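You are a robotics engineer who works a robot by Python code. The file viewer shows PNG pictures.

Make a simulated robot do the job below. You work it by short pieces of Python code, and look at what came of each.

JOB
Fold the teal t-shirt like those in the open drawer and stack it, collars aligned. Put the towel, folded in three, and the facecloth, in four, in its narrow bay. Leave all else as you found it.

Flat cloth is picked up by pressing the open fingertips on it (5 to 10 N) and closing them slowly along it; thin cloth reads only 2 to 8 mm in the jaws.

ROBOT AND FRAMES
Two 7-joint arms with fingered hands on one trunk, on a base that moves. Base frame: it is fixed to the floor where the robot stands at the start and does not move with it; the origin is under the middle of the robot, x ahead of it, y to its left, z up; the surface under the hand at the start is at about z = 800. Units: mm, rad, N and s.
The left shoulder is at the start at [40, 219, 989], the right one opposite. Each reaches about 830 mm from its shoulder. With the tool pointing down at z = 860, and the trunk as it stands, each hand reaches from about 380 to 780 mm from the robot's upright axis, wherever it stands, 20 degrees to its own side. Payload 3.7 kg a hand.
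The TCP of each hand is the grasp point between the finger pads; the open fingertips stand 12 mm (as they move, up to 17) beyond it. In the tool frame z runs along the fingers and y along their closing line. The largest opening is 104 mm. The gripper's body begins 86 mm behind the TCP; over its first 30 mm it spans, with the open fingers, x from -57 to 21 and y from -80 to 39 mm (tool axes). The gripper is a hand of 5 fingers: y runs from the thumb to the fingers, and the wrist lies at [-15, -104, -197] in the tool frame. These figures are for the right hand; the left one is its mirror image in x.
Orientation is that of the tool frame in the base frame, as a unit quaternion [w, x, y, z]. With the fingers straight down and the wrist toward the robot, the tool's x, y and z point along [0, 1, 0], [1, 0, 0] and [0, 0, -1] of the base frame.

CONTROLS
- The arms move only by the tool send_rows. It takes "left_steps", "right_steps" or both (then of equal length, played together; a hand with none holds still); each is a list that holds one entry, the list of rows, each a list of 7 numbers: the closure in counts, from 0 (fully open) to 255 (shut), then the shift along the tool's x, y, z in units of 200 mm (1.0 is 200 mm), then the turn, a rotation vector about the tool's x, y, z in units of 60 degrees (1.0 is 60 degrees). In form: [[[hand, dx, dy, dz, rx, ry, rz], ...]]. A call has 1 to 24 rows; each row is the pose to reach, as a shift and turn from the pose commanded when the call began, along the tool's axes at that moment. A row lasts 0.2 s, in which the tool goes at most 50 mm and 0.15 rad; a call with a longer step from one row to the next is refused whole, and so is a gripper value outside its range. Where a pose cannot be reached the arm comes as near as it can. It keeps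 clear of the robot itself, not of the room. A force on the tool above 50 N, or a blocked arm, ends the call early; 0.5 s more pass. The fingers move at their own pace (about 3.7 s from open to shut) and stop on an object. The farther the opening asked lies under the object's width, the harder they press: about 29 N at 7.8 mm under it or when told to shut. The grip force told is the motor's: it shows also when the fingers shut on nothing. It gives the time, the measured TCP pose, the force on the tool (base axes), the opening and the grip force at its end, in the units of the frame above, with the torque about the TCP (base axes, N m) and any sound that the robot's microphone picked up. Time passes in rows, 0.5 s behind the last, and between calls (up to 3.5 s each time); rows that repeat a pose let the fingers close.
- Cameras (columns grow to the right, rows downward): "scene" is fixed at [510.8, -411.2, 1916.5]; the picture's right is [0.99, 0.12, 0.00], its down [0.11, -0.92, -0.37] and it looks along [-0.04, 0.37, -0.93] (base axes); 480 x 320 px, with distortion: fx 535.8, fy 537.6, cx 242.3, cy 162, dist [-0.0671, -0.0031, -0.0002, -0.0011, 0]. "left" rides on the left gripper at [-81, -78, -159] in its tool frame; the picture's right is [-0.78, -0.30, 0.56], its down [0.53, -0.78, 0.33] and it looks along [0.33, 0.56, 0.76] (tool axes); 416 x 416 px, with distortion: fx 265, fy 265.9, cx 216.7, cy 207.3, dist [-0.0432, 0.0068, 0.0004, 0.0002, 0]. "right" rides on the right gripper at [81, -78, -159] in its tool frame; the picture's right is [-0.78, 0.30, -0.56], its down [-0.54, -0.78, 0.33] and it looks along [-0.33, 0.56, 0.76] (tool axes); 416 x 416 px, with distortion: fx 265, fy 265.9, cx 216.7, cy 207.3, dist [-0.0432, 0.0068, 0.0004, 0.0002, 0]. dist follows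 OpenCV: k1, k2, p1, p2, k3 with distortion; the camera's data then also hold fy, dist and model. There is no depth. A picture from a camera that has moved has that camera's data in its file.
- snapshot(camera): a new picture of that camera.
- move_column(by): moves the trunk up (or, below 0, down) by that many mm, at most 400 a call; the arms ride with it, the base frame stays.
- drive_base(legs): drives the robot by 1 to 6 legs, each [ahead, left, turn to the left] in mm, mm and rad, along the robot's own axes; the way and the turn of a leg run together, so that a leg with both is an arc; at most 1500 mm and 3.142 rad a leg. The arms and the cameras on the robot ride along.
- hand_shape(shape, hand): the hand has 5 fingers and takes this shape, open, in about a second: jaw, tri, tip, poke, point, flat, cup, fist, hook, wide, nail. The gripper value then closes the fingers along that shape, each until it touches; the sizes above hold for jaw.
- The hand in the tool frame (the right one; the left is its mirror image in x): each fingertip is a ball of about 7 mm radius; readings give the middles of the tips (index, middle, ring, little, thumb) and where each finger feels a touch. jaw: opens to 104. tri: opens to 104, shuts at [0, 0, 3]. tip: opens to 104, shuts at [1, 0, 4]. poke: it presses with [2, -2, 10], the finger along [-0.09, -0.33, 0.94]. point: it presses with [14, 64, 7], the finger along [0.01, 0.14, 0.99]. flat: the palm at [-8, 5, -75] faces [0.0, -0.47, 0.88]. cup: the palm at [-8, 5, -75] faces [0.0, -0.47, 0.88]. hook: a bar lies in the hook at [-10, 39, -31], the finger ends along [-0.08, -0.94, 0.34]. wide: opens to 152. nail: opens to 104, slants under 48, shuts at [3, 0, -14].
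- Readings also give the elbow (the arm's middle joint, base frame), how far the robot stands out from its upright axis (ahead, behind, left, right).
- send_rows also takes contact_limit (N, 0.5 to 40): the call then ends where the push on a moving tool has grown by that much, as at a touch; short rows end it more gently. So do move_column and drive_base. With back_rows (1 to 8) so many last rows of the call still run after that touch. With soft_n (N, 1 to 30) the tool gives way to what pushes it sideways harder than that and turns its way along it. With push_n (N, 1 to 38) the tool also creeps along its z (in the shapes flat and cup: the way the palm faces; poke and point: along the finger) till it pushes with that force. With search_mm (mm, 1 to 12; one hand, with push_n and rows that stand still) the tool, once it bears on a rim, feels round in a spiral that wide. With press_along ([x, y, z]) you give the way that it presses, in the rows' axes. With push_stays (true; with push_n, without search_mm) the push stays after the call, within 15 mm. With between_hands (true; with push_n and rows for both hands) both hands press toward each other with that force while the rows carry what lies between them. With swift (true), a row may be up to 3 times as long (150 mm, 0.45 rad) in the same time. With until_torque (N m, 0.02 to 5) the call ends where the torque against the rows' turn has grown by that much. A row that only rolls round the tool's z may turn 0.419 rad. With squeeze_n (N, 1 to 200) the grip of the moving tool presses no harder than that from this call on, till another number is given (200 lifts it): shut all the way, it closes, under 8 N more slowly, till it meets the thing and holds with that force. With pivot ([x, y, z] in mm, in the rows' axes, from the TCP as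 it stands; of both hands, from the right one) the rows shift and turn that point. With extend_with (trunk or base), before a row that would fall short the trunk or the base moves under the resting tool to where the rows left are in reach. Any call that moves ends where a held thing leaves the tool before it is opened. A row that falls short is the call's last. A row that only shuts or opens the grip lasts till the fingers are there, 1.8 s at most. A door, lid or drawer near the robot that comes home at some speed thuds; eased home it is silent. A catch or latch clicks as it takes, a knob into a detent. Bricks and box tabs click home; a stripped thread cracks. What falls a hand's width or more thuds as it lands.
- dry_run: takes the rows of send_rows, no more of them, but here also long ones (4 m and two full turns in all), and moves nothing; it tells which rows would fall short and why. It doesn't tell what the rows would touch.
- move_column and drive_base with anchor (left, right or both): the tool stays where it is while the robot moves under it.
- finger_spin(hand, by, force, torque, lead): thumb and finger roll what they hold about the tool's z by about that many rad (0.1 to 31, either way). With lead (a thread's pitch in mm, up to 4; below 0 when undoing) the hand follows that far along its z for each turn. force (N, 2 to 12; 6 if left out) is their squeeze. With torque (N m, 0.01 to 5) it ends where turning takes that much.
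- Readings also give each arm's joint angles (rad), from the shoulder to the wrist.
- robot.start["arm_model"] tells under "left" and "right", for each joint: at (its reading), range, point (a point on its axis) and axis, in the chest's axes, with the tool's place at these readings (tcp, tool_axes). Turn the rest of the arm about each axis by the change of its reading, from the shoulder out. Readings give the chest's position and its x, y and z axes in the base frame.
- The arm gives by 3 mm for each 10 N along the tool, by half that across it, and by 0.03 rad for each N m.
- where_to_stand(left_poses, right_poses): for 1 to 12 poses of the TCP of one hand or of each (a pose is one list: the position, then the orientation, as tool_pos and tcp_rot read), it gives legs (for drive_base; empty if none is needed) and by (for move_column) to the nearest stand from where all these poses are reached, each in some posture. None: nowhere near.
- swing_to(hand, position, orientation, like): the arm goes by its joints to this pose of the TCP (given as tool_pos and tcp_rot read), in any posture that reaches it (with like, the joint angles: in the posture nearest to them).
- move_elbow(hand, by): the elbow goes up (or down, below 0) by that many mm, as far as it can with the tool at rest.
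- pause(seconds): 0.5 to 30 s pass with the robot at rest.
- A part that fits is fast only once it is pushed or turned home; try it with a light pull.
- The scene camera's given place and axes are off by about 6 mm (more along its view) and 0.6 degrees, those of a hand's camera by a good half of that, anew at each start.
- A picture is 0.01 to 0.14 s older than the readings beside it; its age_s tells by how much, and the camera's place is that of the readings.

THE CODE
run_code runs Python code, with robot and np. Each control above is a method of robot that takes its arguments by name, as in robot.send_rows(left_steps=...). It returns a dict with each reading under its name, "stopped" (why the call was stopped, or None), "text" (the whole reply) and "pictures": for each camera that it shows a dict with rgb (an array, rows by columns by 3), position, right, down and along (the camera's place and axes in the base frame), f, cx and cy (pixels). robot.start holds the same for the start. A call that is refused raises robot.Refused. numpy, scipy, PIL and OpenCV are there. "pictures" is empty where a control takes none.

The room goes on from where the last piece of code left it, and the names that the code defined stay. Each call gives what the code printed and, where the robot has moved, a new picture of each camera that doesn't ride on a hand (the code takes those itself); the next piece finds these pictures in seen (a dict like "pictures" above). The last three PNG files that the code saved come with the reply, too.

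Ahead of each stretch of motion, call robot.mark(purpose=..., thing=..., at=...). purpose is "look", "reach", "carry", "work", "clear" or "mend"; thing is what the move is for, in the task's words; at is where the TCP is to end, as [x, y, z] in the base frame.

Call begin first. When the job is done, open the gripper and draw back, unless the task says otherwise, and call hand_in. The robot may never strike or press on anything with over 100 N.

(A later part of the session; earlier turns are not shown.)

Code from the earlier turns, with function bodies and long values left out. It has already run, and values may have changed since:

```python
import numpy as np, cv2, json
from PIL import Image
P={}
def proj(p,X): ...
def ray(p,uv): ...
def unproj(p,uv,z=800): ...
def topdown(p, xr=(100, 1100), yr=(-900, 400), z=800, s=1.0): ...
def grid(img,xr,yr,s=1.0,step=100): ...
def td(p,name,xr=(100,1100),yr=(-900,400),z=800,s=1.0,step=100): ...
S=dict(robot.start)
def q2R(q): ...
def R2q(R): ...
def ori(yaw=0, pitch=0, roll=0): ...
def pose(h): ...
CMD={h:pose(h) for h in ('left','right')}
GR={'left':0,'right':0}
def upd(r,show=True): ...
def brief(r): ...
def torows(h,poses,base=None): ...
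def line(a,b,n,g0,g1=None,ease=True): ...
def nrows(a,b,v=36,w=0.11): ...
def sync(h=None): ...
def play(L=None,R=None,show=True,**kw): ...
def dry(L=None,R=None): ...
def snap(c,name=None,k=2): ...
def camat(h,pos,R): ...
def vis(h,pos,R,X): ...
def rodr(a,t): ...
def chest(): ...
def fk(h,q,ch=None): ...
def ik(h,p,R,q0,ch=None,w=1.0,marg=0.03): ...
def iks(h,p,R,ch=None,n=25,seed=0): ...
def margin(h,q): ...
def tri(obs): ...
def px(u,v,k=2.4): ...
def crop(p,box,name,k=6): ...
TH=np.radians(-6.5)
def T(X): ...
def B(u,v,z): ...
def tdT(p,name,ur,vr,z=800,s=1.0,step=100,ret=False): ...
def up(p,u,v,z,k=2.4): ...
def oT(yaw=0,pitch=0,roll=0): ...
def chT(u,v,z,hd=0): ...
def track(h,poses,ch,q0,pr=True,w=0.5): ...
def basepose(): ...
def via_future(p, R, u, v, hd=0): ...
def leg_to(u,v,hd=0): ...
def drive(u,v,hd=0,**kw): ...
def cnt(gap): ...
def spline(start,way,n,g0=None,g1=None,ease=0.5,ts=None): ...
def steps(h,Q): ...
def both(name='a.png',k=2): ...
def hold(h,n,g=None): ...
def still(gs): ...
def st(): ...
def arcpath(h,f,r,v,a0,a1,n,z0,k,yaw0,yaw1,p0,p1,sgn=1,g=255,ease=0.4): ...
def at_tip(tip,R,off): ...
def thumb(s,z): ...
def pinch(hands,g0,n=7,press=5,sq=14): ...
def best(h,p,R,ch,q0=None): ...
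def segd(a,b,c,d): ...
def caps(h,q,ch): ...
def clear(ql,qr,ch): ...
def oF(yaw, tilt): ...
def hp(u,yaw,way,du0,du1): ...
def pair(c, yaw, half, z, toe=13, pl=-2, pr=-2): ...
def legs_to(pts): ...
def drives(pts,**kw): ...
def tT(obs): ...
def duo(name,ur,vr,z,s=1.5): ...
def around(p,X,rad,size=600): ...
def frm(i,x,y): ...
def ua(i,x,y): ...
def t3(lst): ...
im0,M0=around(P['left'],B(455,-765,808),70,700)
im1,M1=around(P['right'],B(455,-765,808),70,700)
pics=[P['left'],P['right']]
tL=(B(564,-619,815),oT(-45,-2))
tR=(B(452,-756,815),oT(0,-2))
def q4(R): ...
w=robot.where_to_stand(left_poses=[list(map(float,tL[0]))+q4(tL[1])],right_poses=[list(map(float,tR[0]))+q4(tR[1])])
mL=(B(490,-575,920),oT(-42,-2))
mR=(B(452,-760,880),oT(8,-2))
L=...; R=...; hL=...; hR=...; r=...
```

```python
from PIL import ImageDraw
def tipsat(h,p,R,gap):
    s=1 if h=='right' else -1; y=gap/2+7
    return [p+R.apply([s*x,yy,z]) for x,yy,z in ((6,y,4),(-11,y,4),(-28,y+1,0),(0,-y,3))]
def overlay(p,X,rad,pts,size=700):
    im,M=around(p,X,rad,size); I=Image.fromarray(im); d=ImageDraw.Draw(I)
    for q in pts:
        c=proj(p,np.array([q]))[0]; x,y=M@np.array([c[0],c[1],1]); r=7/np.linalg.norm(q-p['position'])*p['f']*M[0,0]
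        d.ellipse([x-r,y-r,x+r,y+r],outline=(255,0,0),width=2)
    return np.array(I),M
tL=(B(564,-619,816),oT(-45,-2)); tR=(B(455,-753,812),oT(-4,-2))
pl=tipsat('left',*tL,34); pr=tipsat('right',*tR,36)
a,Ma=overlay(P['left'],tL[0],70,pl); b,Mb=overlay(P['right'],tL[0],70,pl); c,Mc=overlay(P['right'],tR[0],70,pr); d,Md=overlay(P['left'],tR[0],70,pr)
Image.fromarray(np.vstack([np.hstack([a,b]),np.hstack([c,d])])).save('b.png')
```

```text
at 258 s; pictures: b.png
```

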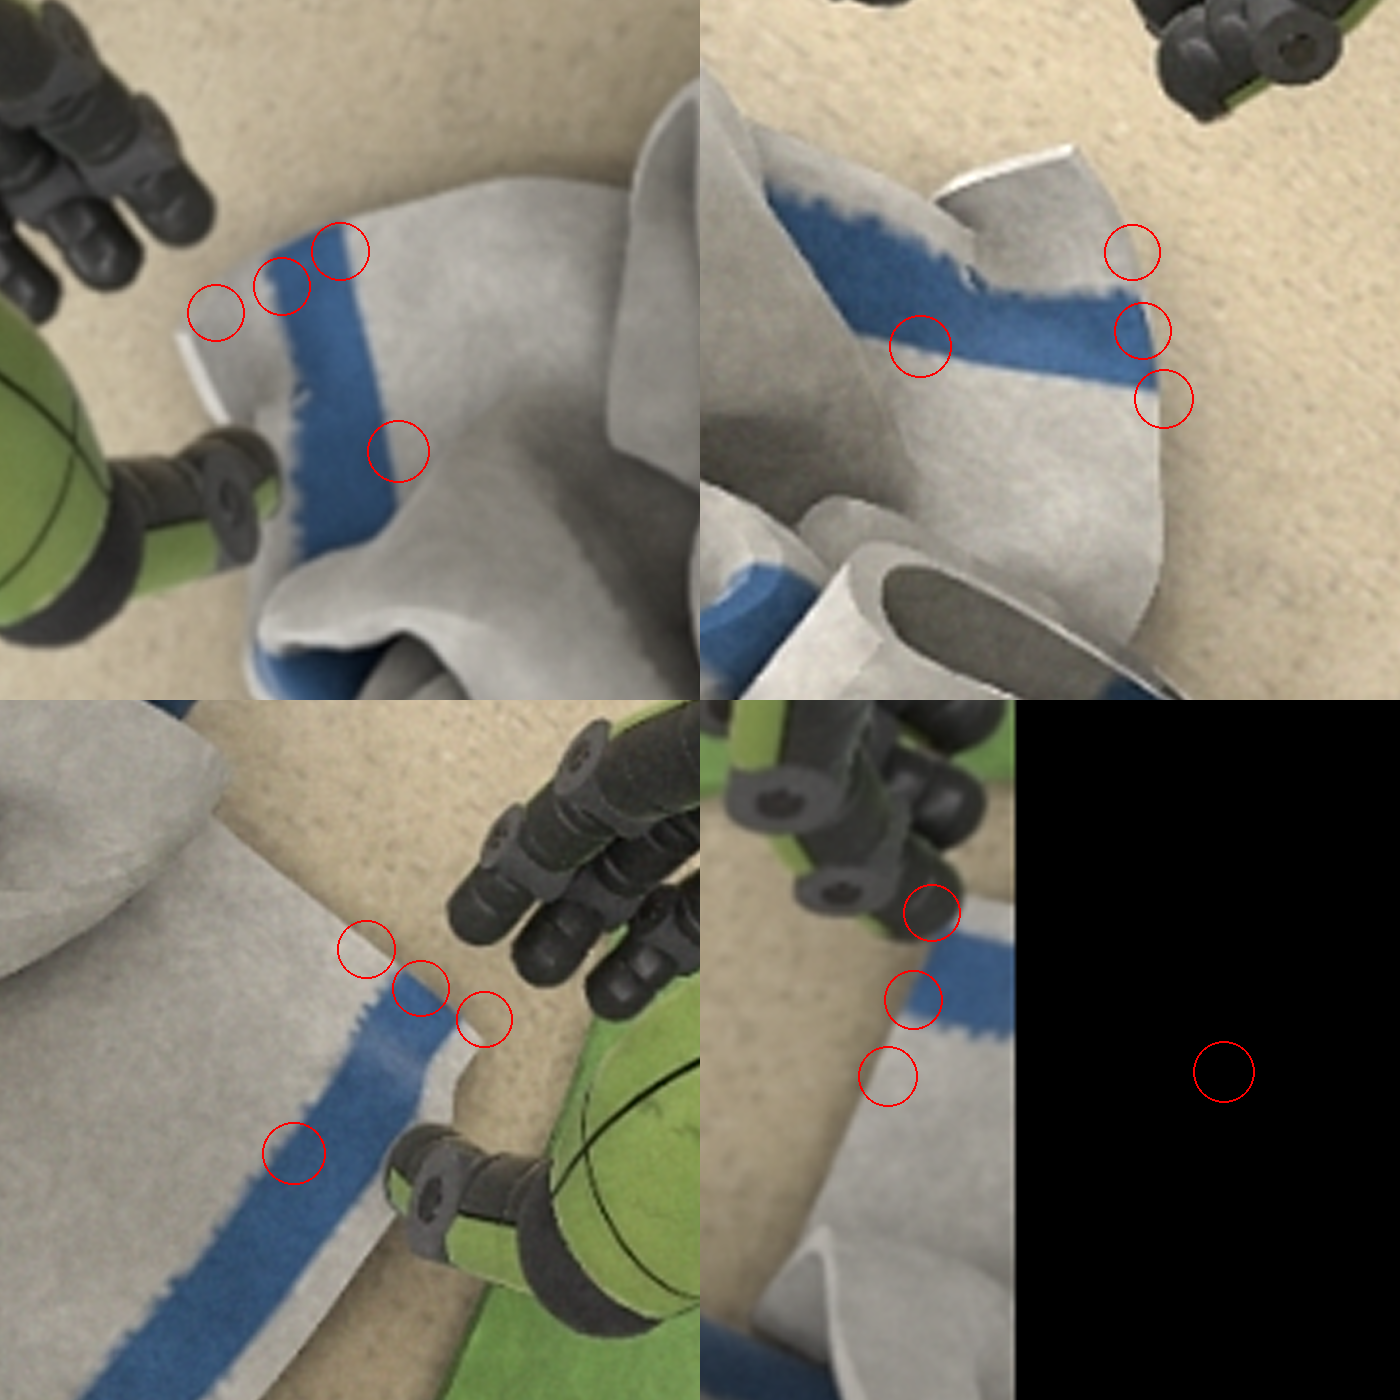

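```python
tL=(B(562,-614,817),oT(-45,-2)); tR=(B(447,-752,816),oT(-5,-2))
L=line(CMD['left'],tL,6,GR['left']); R=line(CMD['right'],tR,6,GR['right'])
r=dry(L,R)
if 'every row' in r['text']:
    r=play(L,R); st()
    if not r['stopped']:
        gs=lambda g0:[g0]*5+list(np.linspace(g0,255,8)[1:])+[255]*3
        r=upd(robot.send_rows(left_steps=still(gs(GR['left'])),right_steps=still(gs(GR['right'])),push_n=7,squeeze_n=16),False)
        for h in ('left','right'):
            sync(h); GR[h]=255; p,R_=CMD[h]; CMD[h]=(p+R_.apply([0,0,0.5*S[h+'_wrist_force'][2]]),R_); print(S[h+'_fingertips'])
        print(r['stopped']); st()
both()
```

```text
every row is in reach
left fingertips at the last pose, as now bent (base frame): [[498.0, -695.0, 812.0], [512.0, -686.0, 812.0], [525.0, -675.0, 816.0], [538.0, -669.0, 828.0], [473.0, -655.0, 815.0]]
right fingertips at the last pose, as now bent (base frame): [[384.0, -798.0, 811.0], [381.0, -814.0, 811.0], [378.0, -831.0, 814.0], [377.0, -846.0, 827.0], [334.0, -793.0, 813.0]]
t 260.4 stopped: None base [-80.4, -285.4, -0.577] chest [-77.4, -292.1, 1090.0]
  left [489.1, -673.6, 816.9] z [-0.02  0.03 -1.  ] y [ 0.62 -0.78 -0.03] F [0.0, 0.1, 0.5] gap 33.9 gf 0.0 elb [326.2, -315.0, 1045.1]
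  right [359.3, -798.1, 815.3] z [-0.03  0.   -1.  ] y [ 0.98 -0.2  -0.03] F [0.3, -0.4, 0.8] gap 35.9 gf 0.1 elb [-30.2, -781.1, 1072.1]
   ["left joints allow a turn about the tool's z of: [0.349, -0.698]", "right joints allow a turn about the tool's z of: [1.745, -0.873]"]
left T [ 562.21 -613.9   816.9 ] F [0.0, 0.1, 0.5] gap 33.9 gf 0.0
right T [ 447.34 -752.3   815.3 ] F [0.3, -0.4, 0.8] gap 35.9 gf 0.1
[[-6.4, 11.4, 3.1], [11.0, 10.8, 3.1], [27.7, 5.4, -0.2], [43.3, 9.1, -11.9], [-0.1, -6.7, 1.9]]
[[6.3, 12.7, 3.1], [-10.7, 13.0, 2.3], [-27.9, 9.4, 0.5], [-43.0, 11.7, -12.2], [1.3, -6.1, 0.0]]
None
left T [ 561.67 -614.47  812.9 ] F [1.2, 0.3, 7.3] gap 9.4 gf 16.6
right T [ 448.39 -751.77  811.9 ] F [1.1, -0.1, 7.3] gap 13.3 gf 16.0
at 264 s; pictures: scene, a.png
```

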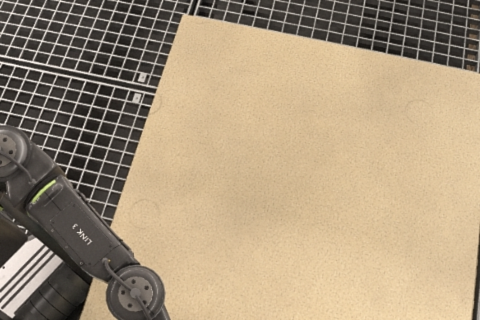

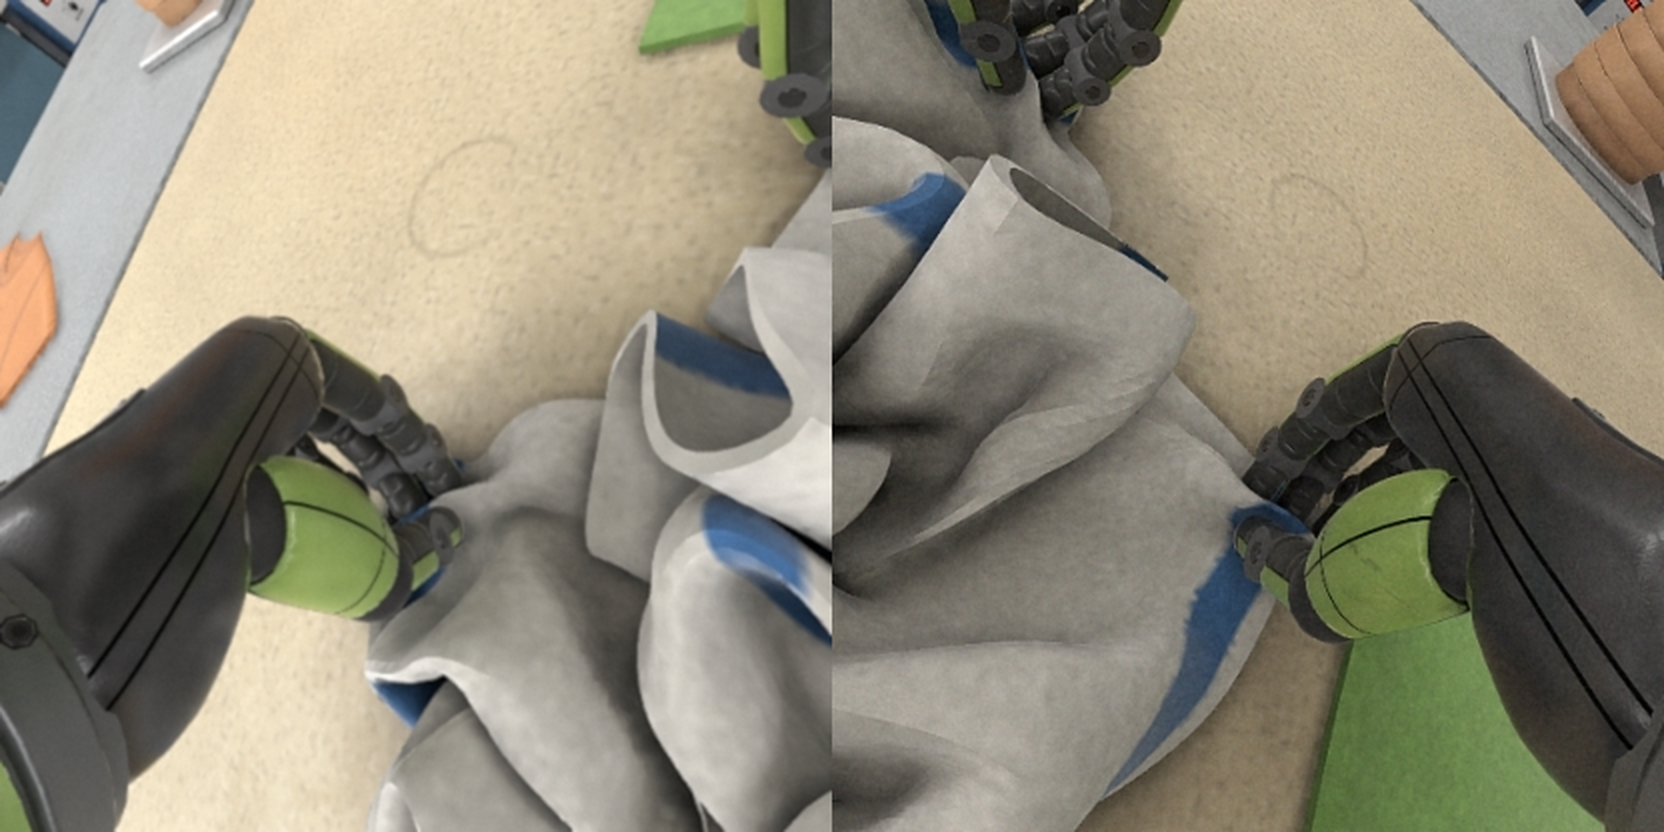

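```python
b,hd_=basepose(); bT=T(b); hdg=np.degrees(hd_-TH); print(bT,hdg)
def ahead(a,l,hd=None,b0=None):
    hd=hdg if hd is None else hd; b0=bT if b0 is None else b0; c,s=np.cos(np.radians(hd)),np.sin(np.radians(hd))
    return np.array([b0[0]+a*c-l*s,b0[1]+a*s+l*c])
for a in (520,580):
  for z in (1080,1140,1200):
    for pit in (15,30,45):
        pL,pR=pair(ahead(a,0),hdg,230,z,10,pit,pit); ch=chT(bT[0],bT[1],1090,hdg)
        ql,el=best('left',*pL,ch); qr,er=best('right',*pR,ch); print(a,z,pit,np.round(el,1),np.round(er,1),np.round(ql,2))
print(robot.start['arm_model']['left']['range'])
```

```text
[ -47.57 -292.67    0.  ] -26.559664779048497
520 1080 15 0.0 0.0 [ 1.46  0.96 -0.88  1.97  1.11 -1.48  0.7 ]
520 1080 30 0.0 0.0 [ 1.36  1.11 -0.91  2.17  0.9  -1.21  0.85]
520 1080 45 0.0 0.0 [ 1.13  1.21 -0.85  2.3   0.51 -0.98  1.06]
520 1140 15 0.0 0.0 [ 1.59  0.87 -0.83  1.85  1.17 -1.61  0.64]
520 1140 30 0.0 0.0 [ 1.47  1.02 -0.81  2.07  1.01 -1.35  0.75]
520 1140 45 0.0 0.0 [ 1.34  1.16 -0.85  2.24  0.72 -1.08  0.95]
520 1200 15 0.0 0.0 [ 1.73  0.78 -0.81  1.69  1.19 -1.71  0.57]
520 1200 30 0.0 0.0 [ 1.61  0.92 -0.77  1.93  1.07 -1.48  0.67]
520 1200 45 0.0 0.0 [ 1.46  1.05 -0.75  2.13  0.86 -1.22  0.81]
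580 1080 15 0.0 0.0 [ 1.48  0.84 -0.92  1.73  1.06 -1.41  0.58]
580 1080 30 0.0 0.0 [ 1.36  0.98 -0.92  1.94  0.86 -1.15  0.74]
580 1080 45 0.0 0.0 [ 1.19  1.07 -0.91  2.08  0.51 -0.91  0.97]
580 1140 15 0.0 0.0 [ 1.61  0.77 -0.89  1.61  1.1  -1.52  0.52]
580 1140 30 0.0 0.0 [ 1.48  0.91 -0.86  1.85  0.95 -1.27  0.65]
580 1140 45 0.0 0.0 [ 1.33  1.02 -0.86  2.02  0.68 -1.02  0.84]
580 1200 15 0.0 0.0 [ 1.75  0.68 -0.87  1.46  1.13 -1.6   0.45]
580 1200 30 0.0 0.0 [ 1.62  0.82 -0.83  1.72  1.01 -1.38  0.57]
580 1200 45 0.0 0.0 [ 1.47  0.94 -0.81  1.92  0.8  -1.13  0.72]
[[-1.15192, 2.96706], [-0.40143, 2.56563], [-2.56563, 2.56563], [0.03491, 2.51327], [-2.86234, 2.86234], [-2.00713, 2.00713], [-3.00197, 3.00197]]
at 264 s; pictures: none, as the robot has not moved
```

```python
pL,pR=pair(ahead(560,10),hdg,195,1200,10,28,28)
robot.mark(purpose='work',thing='towel: lift and spread by its long edge',at=[float(x) for x in pL[0]])
L=spline(CMD['left'],[(B(560,-604,880),oT(-45,0)),(B(552,-470,1040),oT(-41,14)),pL],16,255,ts=[0,0.17,0.58,1])
R=spline(CMD['right'],[(B(446,-750,880),oT(-6,0)),(B(410,-730,1040),oT(-12,14)),pR],16,255,ts=[0,0.17,0.58,1])
print(steps('left',L),steps('right',R)); r=dry(L,R)
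if 'every row' in r['text']: play(L,R)
st(); both()
```

```text
(np.float64(44.3), 0.05) (np.float64(32.3), 0.052)
every row is in reach
left fingertips at the last pose, as now bent (base frame): [[505.0, -432.0, 1203.0], [518.0, -419.0, 1203.0], [526.0, -403.0, 1204.0], [533.0, -390.0, 1215.0], [499.0, -416.0, 1197.0]]
right fingertips at the last pose, as now bent (base frame): [[305.0, -747.0, 1203.0], [299.0, -763.0, 1204.0], [289.0, -777.0, 1205.0], [279.0, -789.0, 1216.0], [287.0, -745.0, 1197.0]]
t 268.9 stopped: None base [-80.4, -285.4, -0.577] chest [-78.2, -290.2, 1090.1]
  left [502.3, -419.6, 1200.0] z [ 0.34 -0.32 -0.89] y [ 0.64 -0.61  0.46] F [-0.1, 0.1, 0.1] gap 7.2 gf 15.6 elb [366.7, -34.9, 1170.0]
  right [291.6, -747.5, 1200.0] z [ 0.42 -0.18 -0.89] y [ 0.82 -0.35  0.45] F [0.3, -0.6, -0.8] gap 9.2 gf 16.4 elb [-130.0, -789.0, 1205.1]
   ["left joints allow a turn about the tool's z of: [2.094, -2.618]", "right joints allow a turn about the tool's z of: [2.618, -2.094]"]
left T [ 546.57 -360.04 1200.  ] F [-0.1, 0.1, 0.1] gap 7.2 gf 15.6
right T [ 374.34 -709.68 1200.  ] F [0.3, -0.6, -0.8] gap 9.2 gf 16.4
at 270 s; pictures: scene, a.png
```

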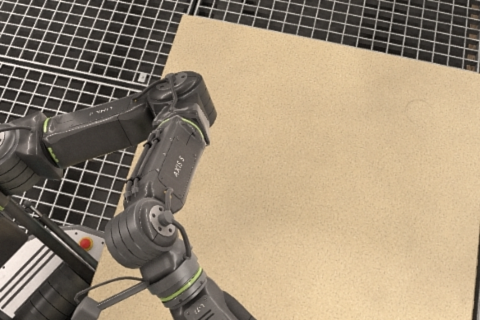

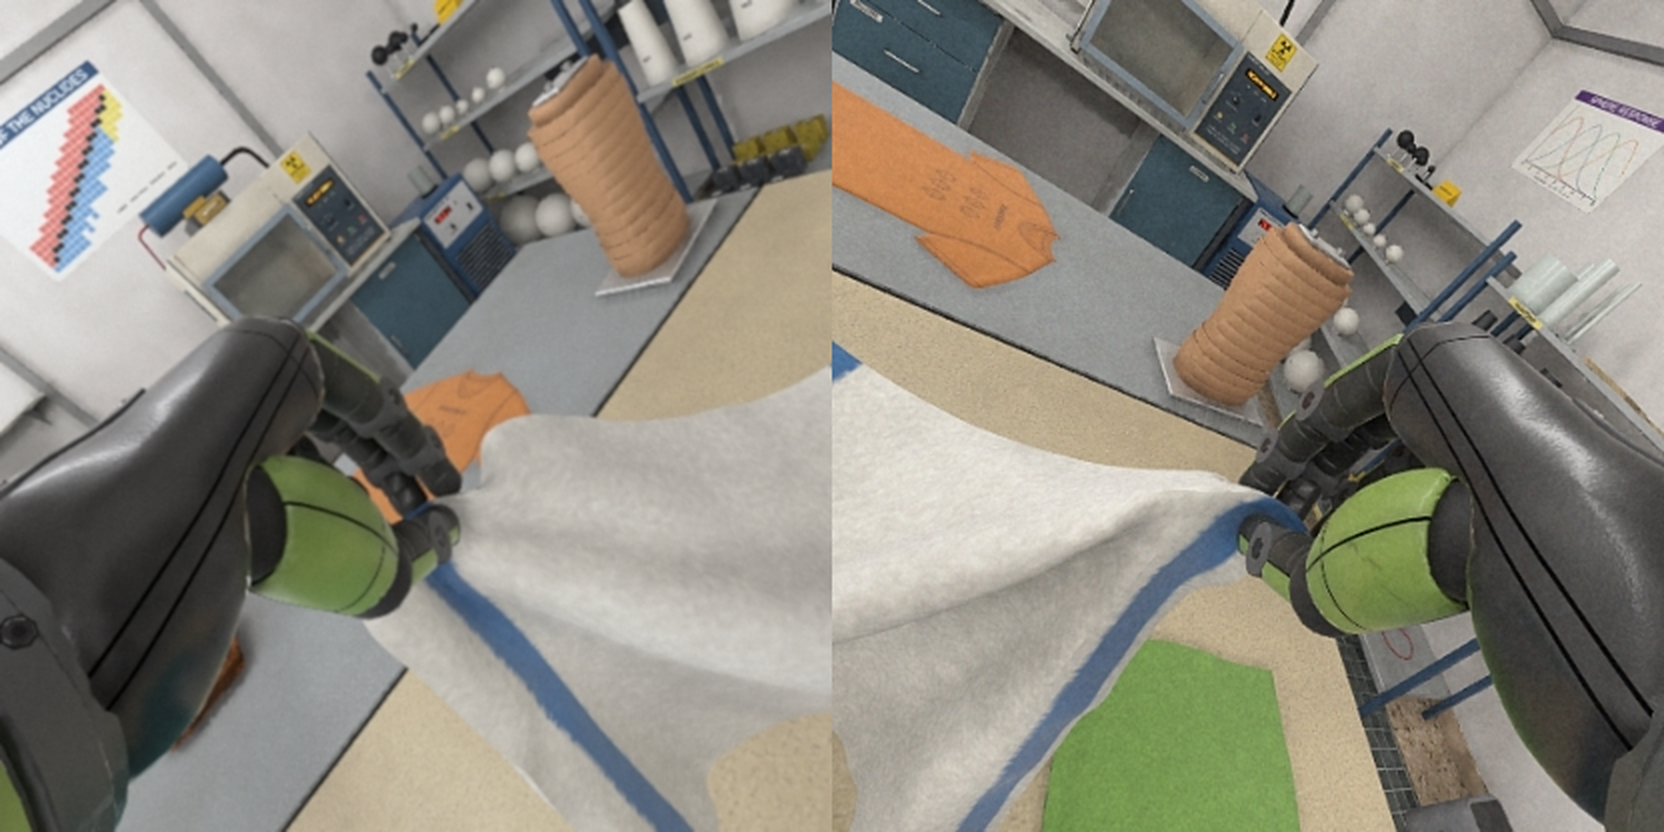

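```python
crop(P['left'],(316,140,416,260),'b.png',6); crop(P['right'],(0,130,100,250),'c.png',6)
PLh,PRh=P['left'],P['right']
print(tT([(PLh,(415,183)),(PRh,(14,181))]))
robot.mark(purpose='carry',thing='towel to the clear part of the table',at=[float(x) for x in B(400,200,1200)])
r=drive(-160,0,0)
st(); both()
```

```text
(array([ 539.43, -572.31, 1054.47]), [0.5, 0.5])
leg [-178.24  261.35    0.46]
t 272.6 stopped: None base [-159.2, 17.4, -0.12] chest [-157.0, 14.4, 1090.2]
  left [420.0, 157.4, 1200.3] z [ 0.44 -0.14 -0.89] y [ 0.85 -0.26  0.46] F [0.1, -0.1, 0.0] gap 6.9 gf 16.5 elb [128.1, 442.2, 1170.1]
  right [378.1, -230.4, 1200.5] z [ 0.46  0.03 -0.89] y [0.89 0.06 0.46] F [0.8, -1.1, -0.4] gap 8.8 gf 15.4 elb [18.1, -456.0, 1204.9]
base T [-160.15   -0.73    0.  ] -0.3754935415698781
left T [ 399.48  203.93 1200.3 ] F [0.1, -0.1, 0.0] gap 6.9 gf 16.5
right T [ 401.75 -186.12 1200.5 ] F [0.8, -1.1, -0.4] gap 8.8 gf 15.4
at 273 s; pictures: scene, b.png, c.png, a.png
```

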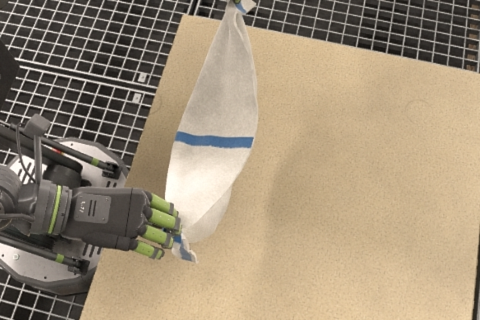

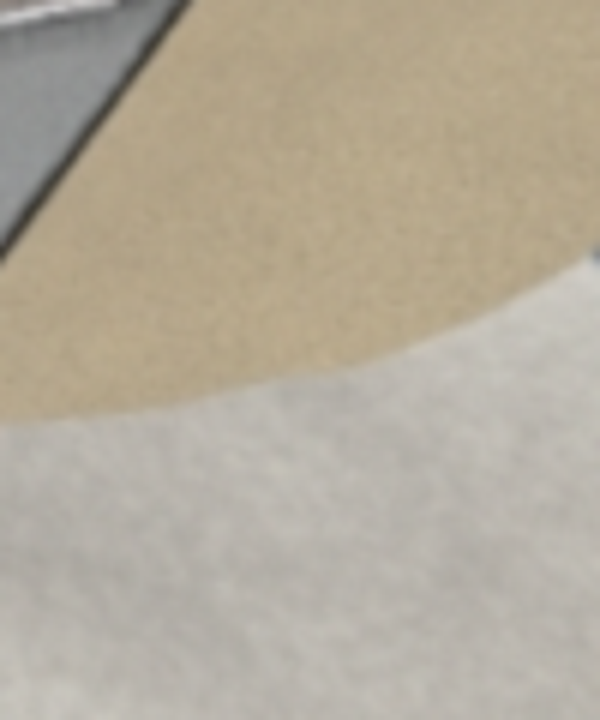

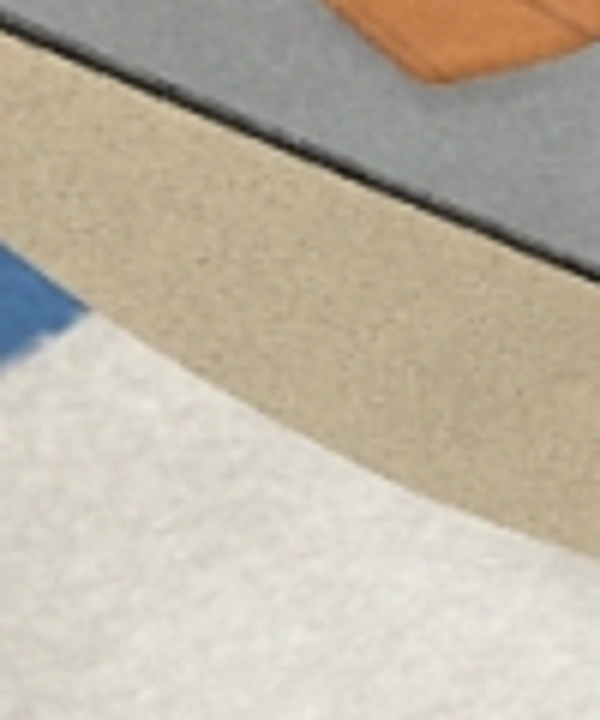

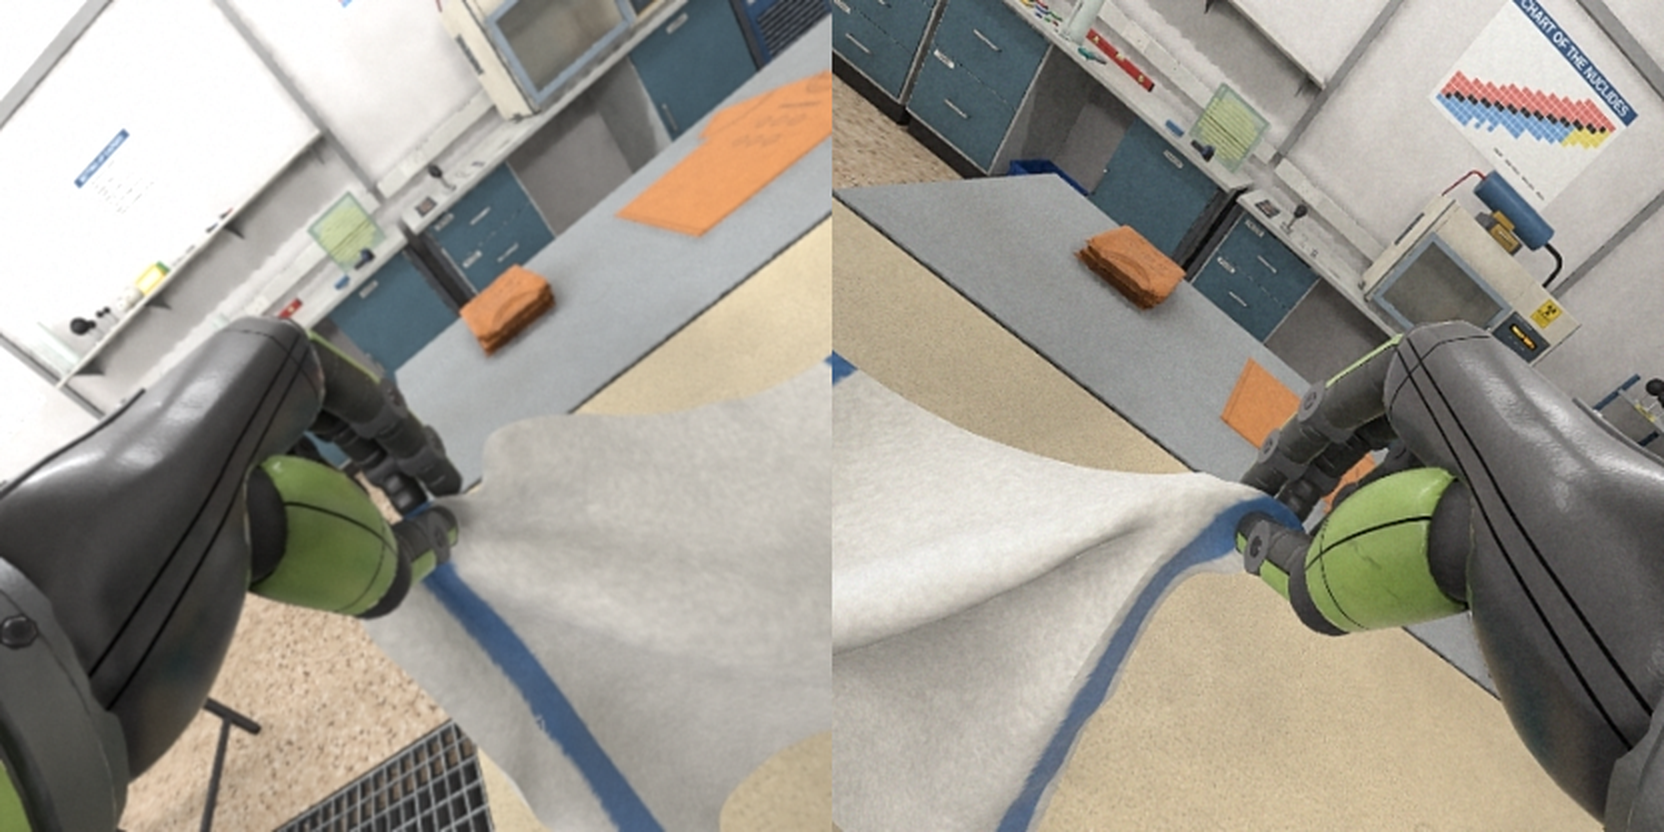

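```python
robot.mark(purpose='work',thing='towel: pull its long edge taut',at=[float(x) for x in B(300,270,1170)])
pL,pR=pair((300,5),0,250,1170,6,22,22)
L=line(CMD['left'],pL,7,255); R=line(CMD['right'],pR,7,255)
r=dry(L,R)
if 'every row' in r['text']:
    r=play(L,R); st()
    if not r['stopped']:
        pL,pR=pair((300,5),0,282,1170,6,22,22)
        r=play(line(CMD['left'],pL,8,255,ease=False),line(CMD['right'],pR,8,255,ease=False),contact_limit=2.5)
st(); both(); print(np.linalg.norm(np.array(S['left_tool_pos'])-S['right_tool_pos']))
```

```text
every row is in reach
left fingertips at the last pose, as now bent (base frame): [[337.0, 211.0, 1170.0], [341.0, 228.0, 1170.0], [339.0, 246.0, 1172.0], [339.0, 260.0, 1184.0], [323.0, 221.0, 1167.0]]
right fingertips at the last pose, as now bent (base frame): [[284.0, -272.0, 1171.0], [283.0, -288.0, 1171.0], [277.0, -305.0, 1171.0], [273.0, -320.0, 1185.0], [266.0, -276.0, 1167.0]]
t 275.7 stopped: None base [-159.2, 17.4, -0.12] chest [-157.6, 14.1, 1090.5]
  left [326.6, 219.0, 1169.7] z [ 0.37 -0.08 -0.93] y [ 0.91 -0.2   0.38] F [-0.1, -0.5, 0.0] gap 6.8 gf 16.1 elb [67.1, 495.0, 1150.1]
  right [270.1, -277.3, 1170.3] z [ 0.37 -0.01 -0.93] y [ 0.93 -0.01  0.37] F [0.7, 0.2, -0.4] gap 8.5 gf 16.1 elb [-53.0, -500.0, 1176.0]
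   ["left joints allow a turn about the tool's z of: [3.316, -2.618]", "right joints allow a turn about the tool's z of: [2.618, -3.491]"]
left T [ 299.71  254.56 1169.7 ] F [-0.1, -0.5, 0.0] gap 6.8 gf 16.1
right T [ 299.76 -244.94 1170.3 ] F [0.7, 0.2, -0.4] gap 8.5 gf 16.1
t 277.4 stopped: stopped in row 5 (right hand): the force on the tool changed by as much as was asked; the commanded pose now lies on the row's line, as far along as the tool got base [-159.2, 17.4, -0.12] chest [-157.7, 14.4, 1089.7]
  left [327.9, 230.6, 1169.7] z [ 0.37 -0.08 -0.93] y [ 0.9  -0.2   0.38] F [0.0, -2.4, -0.1] gap 6.8 gf 16.1 elb [61.0, 499.8, 1144.8]
  right [269.0, -289.2, 1169.5] z [ 0.37 -0.01 -0.93] y [ 0.93 -0.    0.37] F [0.8, 1.9, -0.4] gap 8.5 gf 15.6 elb [-63.1, -504.0, 1174.0]
   ["left joints allow a turn about the tool's z of: [3.316, -2.618]", "right joints allow a turn about the tool's z of: [2.618, -3.316]", "stopped in row 5 (right hand): the force on the tool changed by as much as was asked; the commanded pose now lies on the row's line, as far along as the tool got"]
left T [ 299.69  266.24 1169.7 ] F [0.0, -2.4, -0.1] gap 6.8 gf 16.1
right T [ 300.01 -256.89 1169.5 ] F [0.8, 1.9, -0.4] gap 8.5 gf 15.6
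523.1264569872183
at 278 s; pictures: scene, a.png
```

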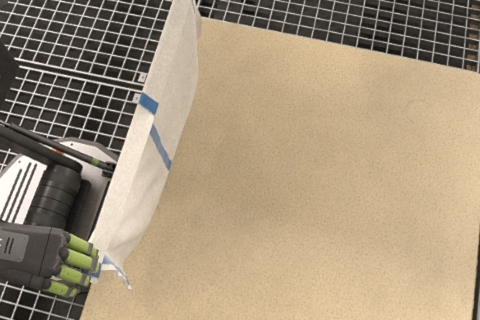

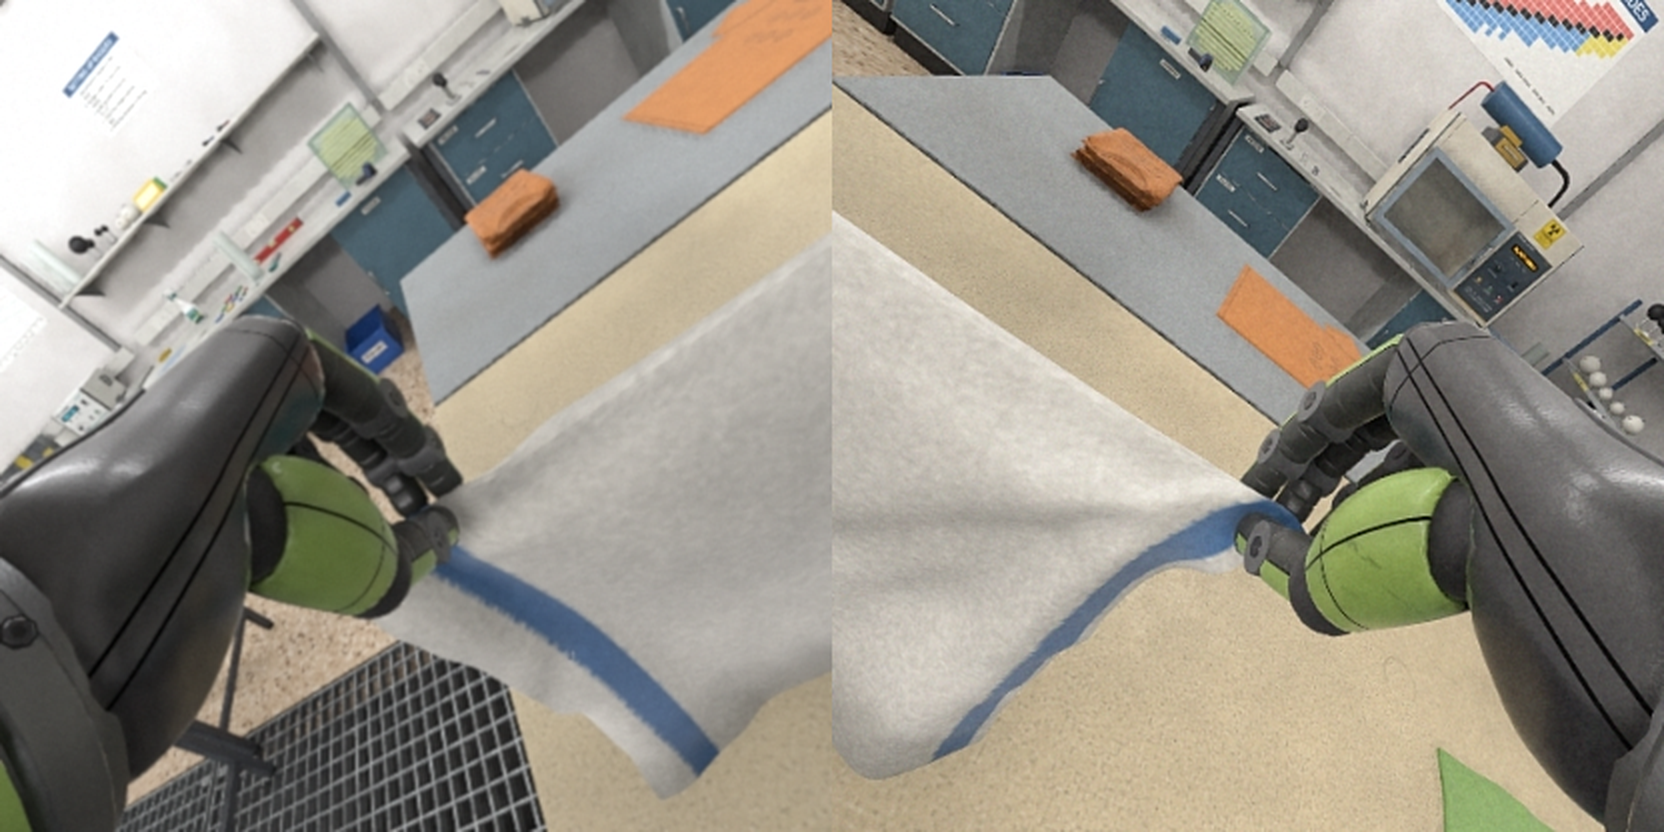

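```python
ps=snap('scene'); crop(ps,(60,0,240,320),'b.png',4)
print(tT([(ps,(171,169)),(P['left'],(415,335))]))
print(tT([(ps,(130,289)),(P['right'],(57,377))]))
for z in (830,850,870): print(z,T(unproj(ps,(171,169),z)),T(unproj(ps,(130,289),z)),T(unproj(P['left'],(332,398),z)),T(unproj(P['right'],(54,379),z)))
```

```text
(array([318.75, 119.6 , 720.4 ]), [70.1, 70.1])
(array([ 298.07, -247.56,  831.88]), [1.5, 1.5])
830 [[308.09  20.48 830.  ]] [[ 298.22 -245.99  830.  ]] [[298.62 327.72 830.  ]] [[ 294.47 -247.07  830.  ]]
850 [[312.62  13.65 850.  ]] [[ 302.92 -247.92  850.  ]] [[292.52 322.14 850.  ]] [[ 288.61 -244.55  850.  ]]
870 [[317.15   6.82 870.  ]] [[ 307.63 -249.84  870.  ]] [[286.42 316.55 870.  ]] [[ 282.75 -242.02  870.  ]]
at 279 s; pictures: b.png
```

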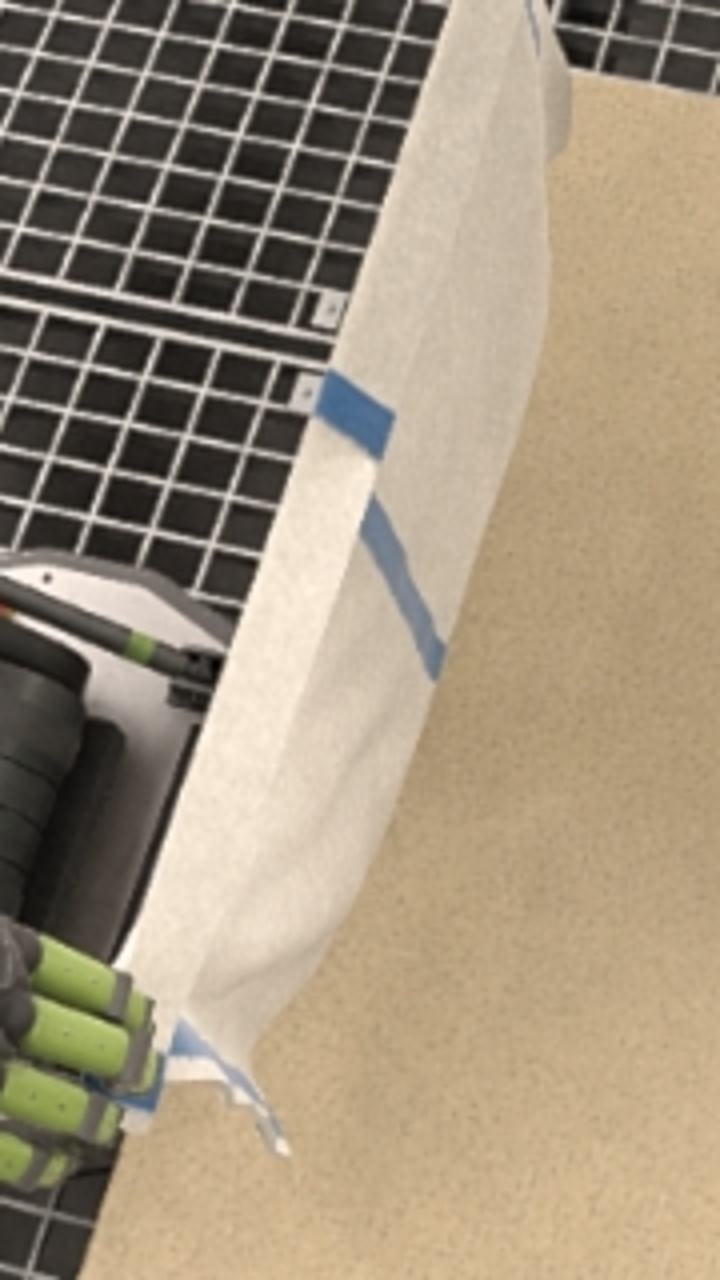

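```python
import time
def foldposes(vs,ve,un,uf,far,yf,yn,t0,t1,n=5,z0=815,k=0.85):
    # travel from vs to ve; tilt>0 = wrist leads
    sg=np.sign(ve-vs); r=abs(ve-vs)/2; c=(vs+ve)/2; out=[]
    for a in np.linspace(0,np.pi,n):
        t=a/np.pi; v=c-sg*r*np.cos(a); z=z0+k*r*np.sin(a); tl=-sg*(t0+(t1-t0)*t)
        F=(B(uf,v,z),oF(yf,tl)); N=(B(un,v,z),oF(yn,tl))
        out.append((F,N) if far=='left' else (N,F))
    return out
def evalseq(seq,base,z):
    ch=chT(base[0],base[1],z,base[2]); ql=qr=None; E=0; C=999; Bd=999; Q=[]
    for pl_,pr_ in seq:
        ql,el=best('left',*pl_,ch,ql); qr,er=best('right',*pr_,ch,qr); E=max(E,el,er); c,bd=clear(ql,qr,ch); C=min(C,c); Bd=min(Bd,bd); Q.append((ql.copy(),qr.copy()))
    return round(float(E),1),round(float(C)),round(float(Bd)),Q
t=time.time()
for un in (290,330):
  for base in [(-110,150,-15),(-110,220,-25),(-110,280,-35),(-70,200,-25)]:
    for yf,yn in [(-80,-55),(-70,-45)]:
        seq=foldposes(280,-65,un,un+315,'left',yf,yn,0,35)
        print(un,base,yf,yn,evalseq(seq,base,1090)[:3])
print(time.time()-t)
```

```text
290 (-110, 150, -15) -80 -55 (101.5, -41, 79)
290 (-110, 150, -15) -70 -45 (92.9, -19, 71)
290 (-110, 220, -25) -80 -55 (104.5, 24, 58)
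290 (-110, 220, -25) -70 -45 (96.6, 36, 52)
290 (-110, 280, -35) -80 -55 (105.2, 56, 45)
290 (-110, 280, -35) -70 -45 (97.9, 54, 40)
290 (-70, 200, -25) -80 -55 (75.0, 65, 26)
290 (-70, 200, -25) -70 -45 (67.1, 60, 17)
330 (-110, 150, -15) -80 -55 (124.2, -31, 106)
330 (-110, 150, -15) -70 -45 (115.6, -43, 101)
330 (-110, 220, -25) -80 -55 (125.9, -19, 89)
330 (-110, 220, -25) -70 -45 (117.9, -33, 84)
330 (-110, 280, -35) -80 -55 (125.6, 8, 75)
330 (-110, 280, -35) -70 -45 (118.0, 40, 72)
330 (-70, 200, -25) -80 -55 (95.8, 30, 54)
330 (-70, 200, -25) -70 -45 (87.7, 25, 48)
4.223455429077148
at 279 s; pictures: none, as the robot has not moved
```

```python
def okbase(u,v,hd):
    return np.hypot(u-260,v-388)>400 and v>=-300 and u<=-15-0.9*abs(hd)
bases=[(u,v,hd) for u in (-40,-80,-120) for v in (-280,-180,-80,20,120,220) for hd in (-45,-25,0,25) if okbase(u,v,hd)]
print(len(bases))
def search(seq,bases,z=1090,top=4):
    res=[]
    for b_ in bases:
        # quick reject by shoulder distance
        c,s=np.cos(np.radians(b_[2])),np.sin(np.radians(b_[2])); bad=False
        for pl_,pr_ in seq:
            for sg,(p,R_) in ((1,pl_),(-1,pr_)):
                w=T(p+R_.apply([15*sg,-104,-197])); sh=np.array([b_[0]+40*c-sg*219*s,b_[1]+40*s+sg*219*c,z])
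                d=np.linalg.norm(w-sh)
                if d>625 or d<230: bad=True
        if bad: continue
        e,cl,bd,_=evalseq(seq,b_,z); res.append((e+max(0,25-cl)+max(0,25-bd),b_,e,cl,bd))
    res.sort(key=lambda x:(x[0],-min(x[3],x[4]))); return [r[1:] for r in res[:top]]
t=time.time()
un=310
for name,vs,ve,far,yf,yn in [('L3 Lfar',280,-65,'left',-70,-45),('L3 Lfar b',280,-65,'left',-45,-20),('L3 Rfar',280,-65,'right',70,45),('R3 Lfar',-265,80,'left',-70,-45),('R3 Rfar',-265,80,'right',70,45)]:
    seq=foldposes(vs,ve,un,un+315,far,yf,yn,0,25)
    print(name,'all',search(seq,bases)); print('  1st',search(seq[:3],bases)); print('  2nd',search(seq[2:],bases))
print(time.time()-t)
```

```text
59
L3 Lfar all [((-80, 120, -45), 149.7, 77, -42)]
  1st [((-80, 120, -25), 104.3, 65, 28), ((-120, 220, -45), 108.2, 90, 12), ((-40, 120, -25), 101.4, 80, -2), ((-120, 120, -25), 109.1, -22, 57)]
  2nd [((-80, 20, -25), 28.2, 45, 50), ((-80, 120, -45), 29.0, 98, 32), ((-40, 20, -25), 24.3, 78, 15), ((-120, 120, -45), 42.8, 67, 63)]
L3 Lfar b all [((-40, 120, -25), 72.0, 52, -10), ((-80, 20, -25), 139.4, 51, 8), ((-80, 120, -45), 122.4, 52, -42), ((-40, 20, -25), 135.0, 49, -32)]
  1st [((-120, 220, -25), 15.2, 30, 72), ((-40, 120, 0), 0.0, -12, 42), ((-80, 120, -25), 74.7, 54, 22), ((-120, 120, -25), 79.6, 48, 53)]
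  2nd [((-40, 120, -25), 0.0, 101, 33), ((-80, 120, -45), 0.0, 70, 32), ((-80, 20, -25), 0.1, 50, 38), ((-120, 20, -25), 6.8, 41, 76)]
L3 Rfar all [((-40, 20, 25), 114.0, 79, 5)]
  1st [((-40, 20, 25), 7.6, 99, 29), ((-80, 120, 25), 38.6, 66, 44), ((-40, 120, 25), 35.8, 81, 10), ((-120, 220, 25), 108.2, 14, 58)]
  2nd [((-40, -180, 25), 4.8, 87, 28), ((-80, -80, 25), 55.5, 59, 47), ((-40, -80, 25), 57.8, 72, 16), ((-80, 20, 25), 112.6, 60, 25)]
R3 Lfar all [((-80, 20, -45), 129.7, 72, -42), ((-40, -80, -25), 150.5, 71, -42)]
  1st [((-80, -80, -25), 20.9, 71, 49), ((-80, 20, -45), 21.9, 101, 36), ((-40, -80, -25), 18.1, 77, 14), ((-80, -180, -25), 86.0, 55, 34)]
  2nd [((-120, 220, -45), 37.0, 76, 54), ((-80, 120, -25), 40.7, 57, 51), ((-40, 120, -25), 43.3, 82, 18), ((-80, 20, -25), 97.1, 64, 34)]
R3 Rfar all [((-40, -80, 25), 118.4, 81, -6)]
  1st [((-40, -280, 25), 0.0, 76, 17), ((-80, -180, 25), 57.0, 53, 38), ((-40, -180, 25), 54.1, 67, 8), ((-80, -80, 25), 121.5, 58, 24)]
  2nd [((-40, -80, 25), 2.9, 81, 22), ((-80, 20, 25), 46.1, 63, 46), ((-40, 20, 25), 42.3, 85, 13), ((-80, 120, 25), 113.2, 56, 40)]
19.12505602836609
at 279 s; pictures: none, as the robot has not moved
```

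```python
bases=[(u,v,hd) for u in (-60,-100,-140,-190) for v in (-280,-200,-120,-40,40,120,200,280) for hd in (-45,-30,-15,15,30,45) if okbase(u,v,hd)]
print(len(bases)); t=time.time()
un,uf=255,550
for name,vs,ve,far,yf,yn in [('L3 Lfar',280,-65,'left',-70,-45),('L3 Lfar b',280,-65,'left',-55,-30),('R3 Rfar',-265,80,'right',70,45),('R3 Lfar',-265,80,'left',-70,-45)]:
    seq=foldposes(vs,ve,un,uf,far,yf,yn,0,20)
    print(name); print('  start',search(seq[:2],bases)); print('  end',search(seq[3:],bases))
print(time.time()-t)
```

```text
174
L3 Lfar
  start [((-140, 280, -15), 0.0, 35, 79), ((-140, 280, -30), 17.5, 85, 49), ((-140, 200, -15), 20.4, 30, 74), ((-100, 200, -15), 21.7, 58, 37)]
  end [((-100, 200, -45), 0.0, 155, 131), ((-140, 200, -45), 0.0, 105, 151), ((-140, 120, -45), 0.0, 133, 103), ((-100, 120, -30), 0.0, 129, 92)]
L3 Lfar b
  start [((-140, 280, -15), 0.0, 63, 72), ((-140, 280, -30), 0.0, 82, 44), ((-140, 200, -15), 3.0, 35, 63), ((-100, 200, -15), 5.1, 57, 24)]
  end [((-140, 200, -45), 0.0, 139, 152), ((-100, 200, -45), 0.0, 151, 138), ((-190, 120, -45), 0.0, 112, 142), ((-140, 120, -45), 0.0, 140, 109)]
R3 Rfar
  start [((-100, -280, 15), 0.0, 76, 44), ((-140, -280, 15), 0.0, 37, 83), ((-140, -280, 30), 9.2, 82, 53), ((-140, -200, 15), 12.2, 25, 74)]
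  end [((-100, -200, 45), 0.0, 150, 141), ((-60, -200, 45), 0.0, 157, 113), ((-140, -120, 45), 0.0, 135, 113), ((-100, -120, 30), 0.0, 124, 99)]
R3 Lfar
  start [((-60, 120, -45), 0.0, 157, 138), ((-100, 120, -45), 0.0, 131, 155), ((-140, 40, -45), 0.0, 131, 138), ((-100, 40, -45), 0.0, 157, 110)]
  end [((-140, 280, -30), 0.0, 100, 100), ((-140, 280, -45), 0.0, 132, 70), ((-140, 200, -30), 0.0, 93, 63), ((-100, 200, -15), 0.0, 82, 55)]
44.747135162353516
at 279 s; pictures: none, as the robot has not moved
```

```python
half=260; vc=4.7
way=[((200,1150),18),((178,1060),10),((215,960),8),((330,880),8),((450,845),6),((560,826),2)]
def waypair(way,half,vc,toe):
    Lw=[];Rw=[]
    for (u,z),p in way:
        a,b_=pair((u,vc),0,half,z,toe,p,p); Lw.append(a); Rw.append(b_)
    return Lw,Rw
Lw,Rw=waypair(way,half,vc,8)
L=spline(CMD['left'],Lw,24,255,ease=0.35); R=spline(CMD['right'],Rw,24,255,ease=0.35)
print(steps('left',L),steps('right',R)); r=dry(L,R)
```

```text
(np.float64(38.5), 0.042) (np.float64(38.5), 0.042)
left hand would fall short: row 9, 10, 11 (row 9: joint 4 at its end (1 is at the shoulder); short by 12.0 mm and 0.0 rad; another posture of the arm reaches the last pose; with extend_with the robot looks for a place from which the rows are in reach)
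right hand would fall short: row 9, 10, 11, 12 (row 9: joint 4 at its end (1 is at the shoulder); short by 26.0 mm and 0.0 rad; another posture of the arm reaches the last pose; with extend_with the robot looks for a place from which the rows are in reach)
left fingertips at the last pose, as now bent (base frame): [[597.0, 193.0, 823.0], [601.0, 210.0, 823.0], [600.0, 227.0, 827.0], [605.0, 241.0, 839.0], [583.0, 204.0, 825.0]]
right fingertips at the last pose, as now bent (base frame): [[542.0, -311.0, 823.0], [541.0, -327.0, 823.0], [536.0, -344.0, 826.0], [537.0, -359.0, 840.0], [524.0, -315.0, 826.0]]
at 279 s; pictures: scene
```

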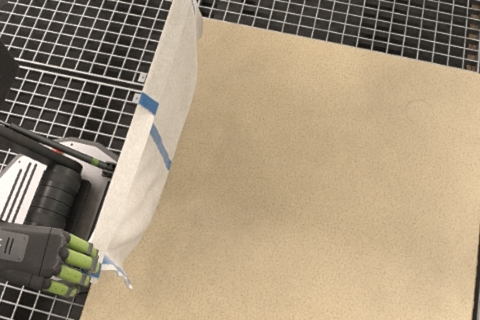

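```python
way=[((200,1158),8),((178,1095),-2),((222,990),-2),((330,890),2),((450,846),4),((560,826),2)]
Lw,Rw=waypair(way,half,vc,8)
L=spline(CMD['left'],Lw,24,255,ease=0.35); R=spline(CMD['right'],Rw,24,255,ease=0.35)
print(steps('left',L),steps('right',R)); r=dry(L,R)
if 'every row' in r['text']:
    robot.mark(purpose='work',thing='towel: draw it over the table edge and lay it flat',at=[float(x) for x in Lw[-1][0]])
    play(L,R); st()
    ps=snap('scene'); tdT(ps,'b.png',(100,750),(-400,450),803,s=1.5); both()
```

```text
(np.float64(39.0), 0.064) (np.float64(39.0), 0.064)
every row is in reach
left fingertips at the last pose, as now bent (base frame): [[597.0, 193.0, 823.0], [601.0, 210.0, 823.0], [600.0, 227.0, 827.0], [605.0, 241.0, 839.0], [583.0, 204.0, 825.0]]
right fingertips at the last pose, as now bent (base frame): [[542.0, -311.0, 823.0], [541.0, -327.0, 823.0], [536.0, -344.0, 826.0], [537.0, -359.0, 840.0], [524.0, -315.0, 826.0]]
t 284.7 stopped: None base [-159.1, 17.4, -0.12] chest [-154.6, 13.8, 1089.5]
  left [587.8, 200.3, 825.3] z [ 0.03 -0.   -1.  ] y [ 0.97 -0.25  0.03] F [-0.4, -2.5, 0.6] gap 6.3 gf 16.4 elb [202.1, 335.1, 1045.1]
  right [528.8, -315.5, 825.8] z [ 0.04  0.01 -1.  ] y [1.   0.03 0.04] F [0.8, 2.3, 0.4] gap 5.2 gf 15.5 elb [126.0, -372.9, 1064.9]
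   ["left joints allow a turn about the tool's z of: [0.349, -1.047]", "right joints allow a turn about the tool's z of: [1.047, -0.349]"]
left T [561.35 265.55 825.3 ] F [-0.4, -2.5, 0.6] gap 6.3 gf 16.4
right T [ 561.12 -253.61  825.8 ] F [0.8, 2.3, 0.4] gap 5.2 gf 15.5
at 285 s; pictures: scene, b.png, a.png
```

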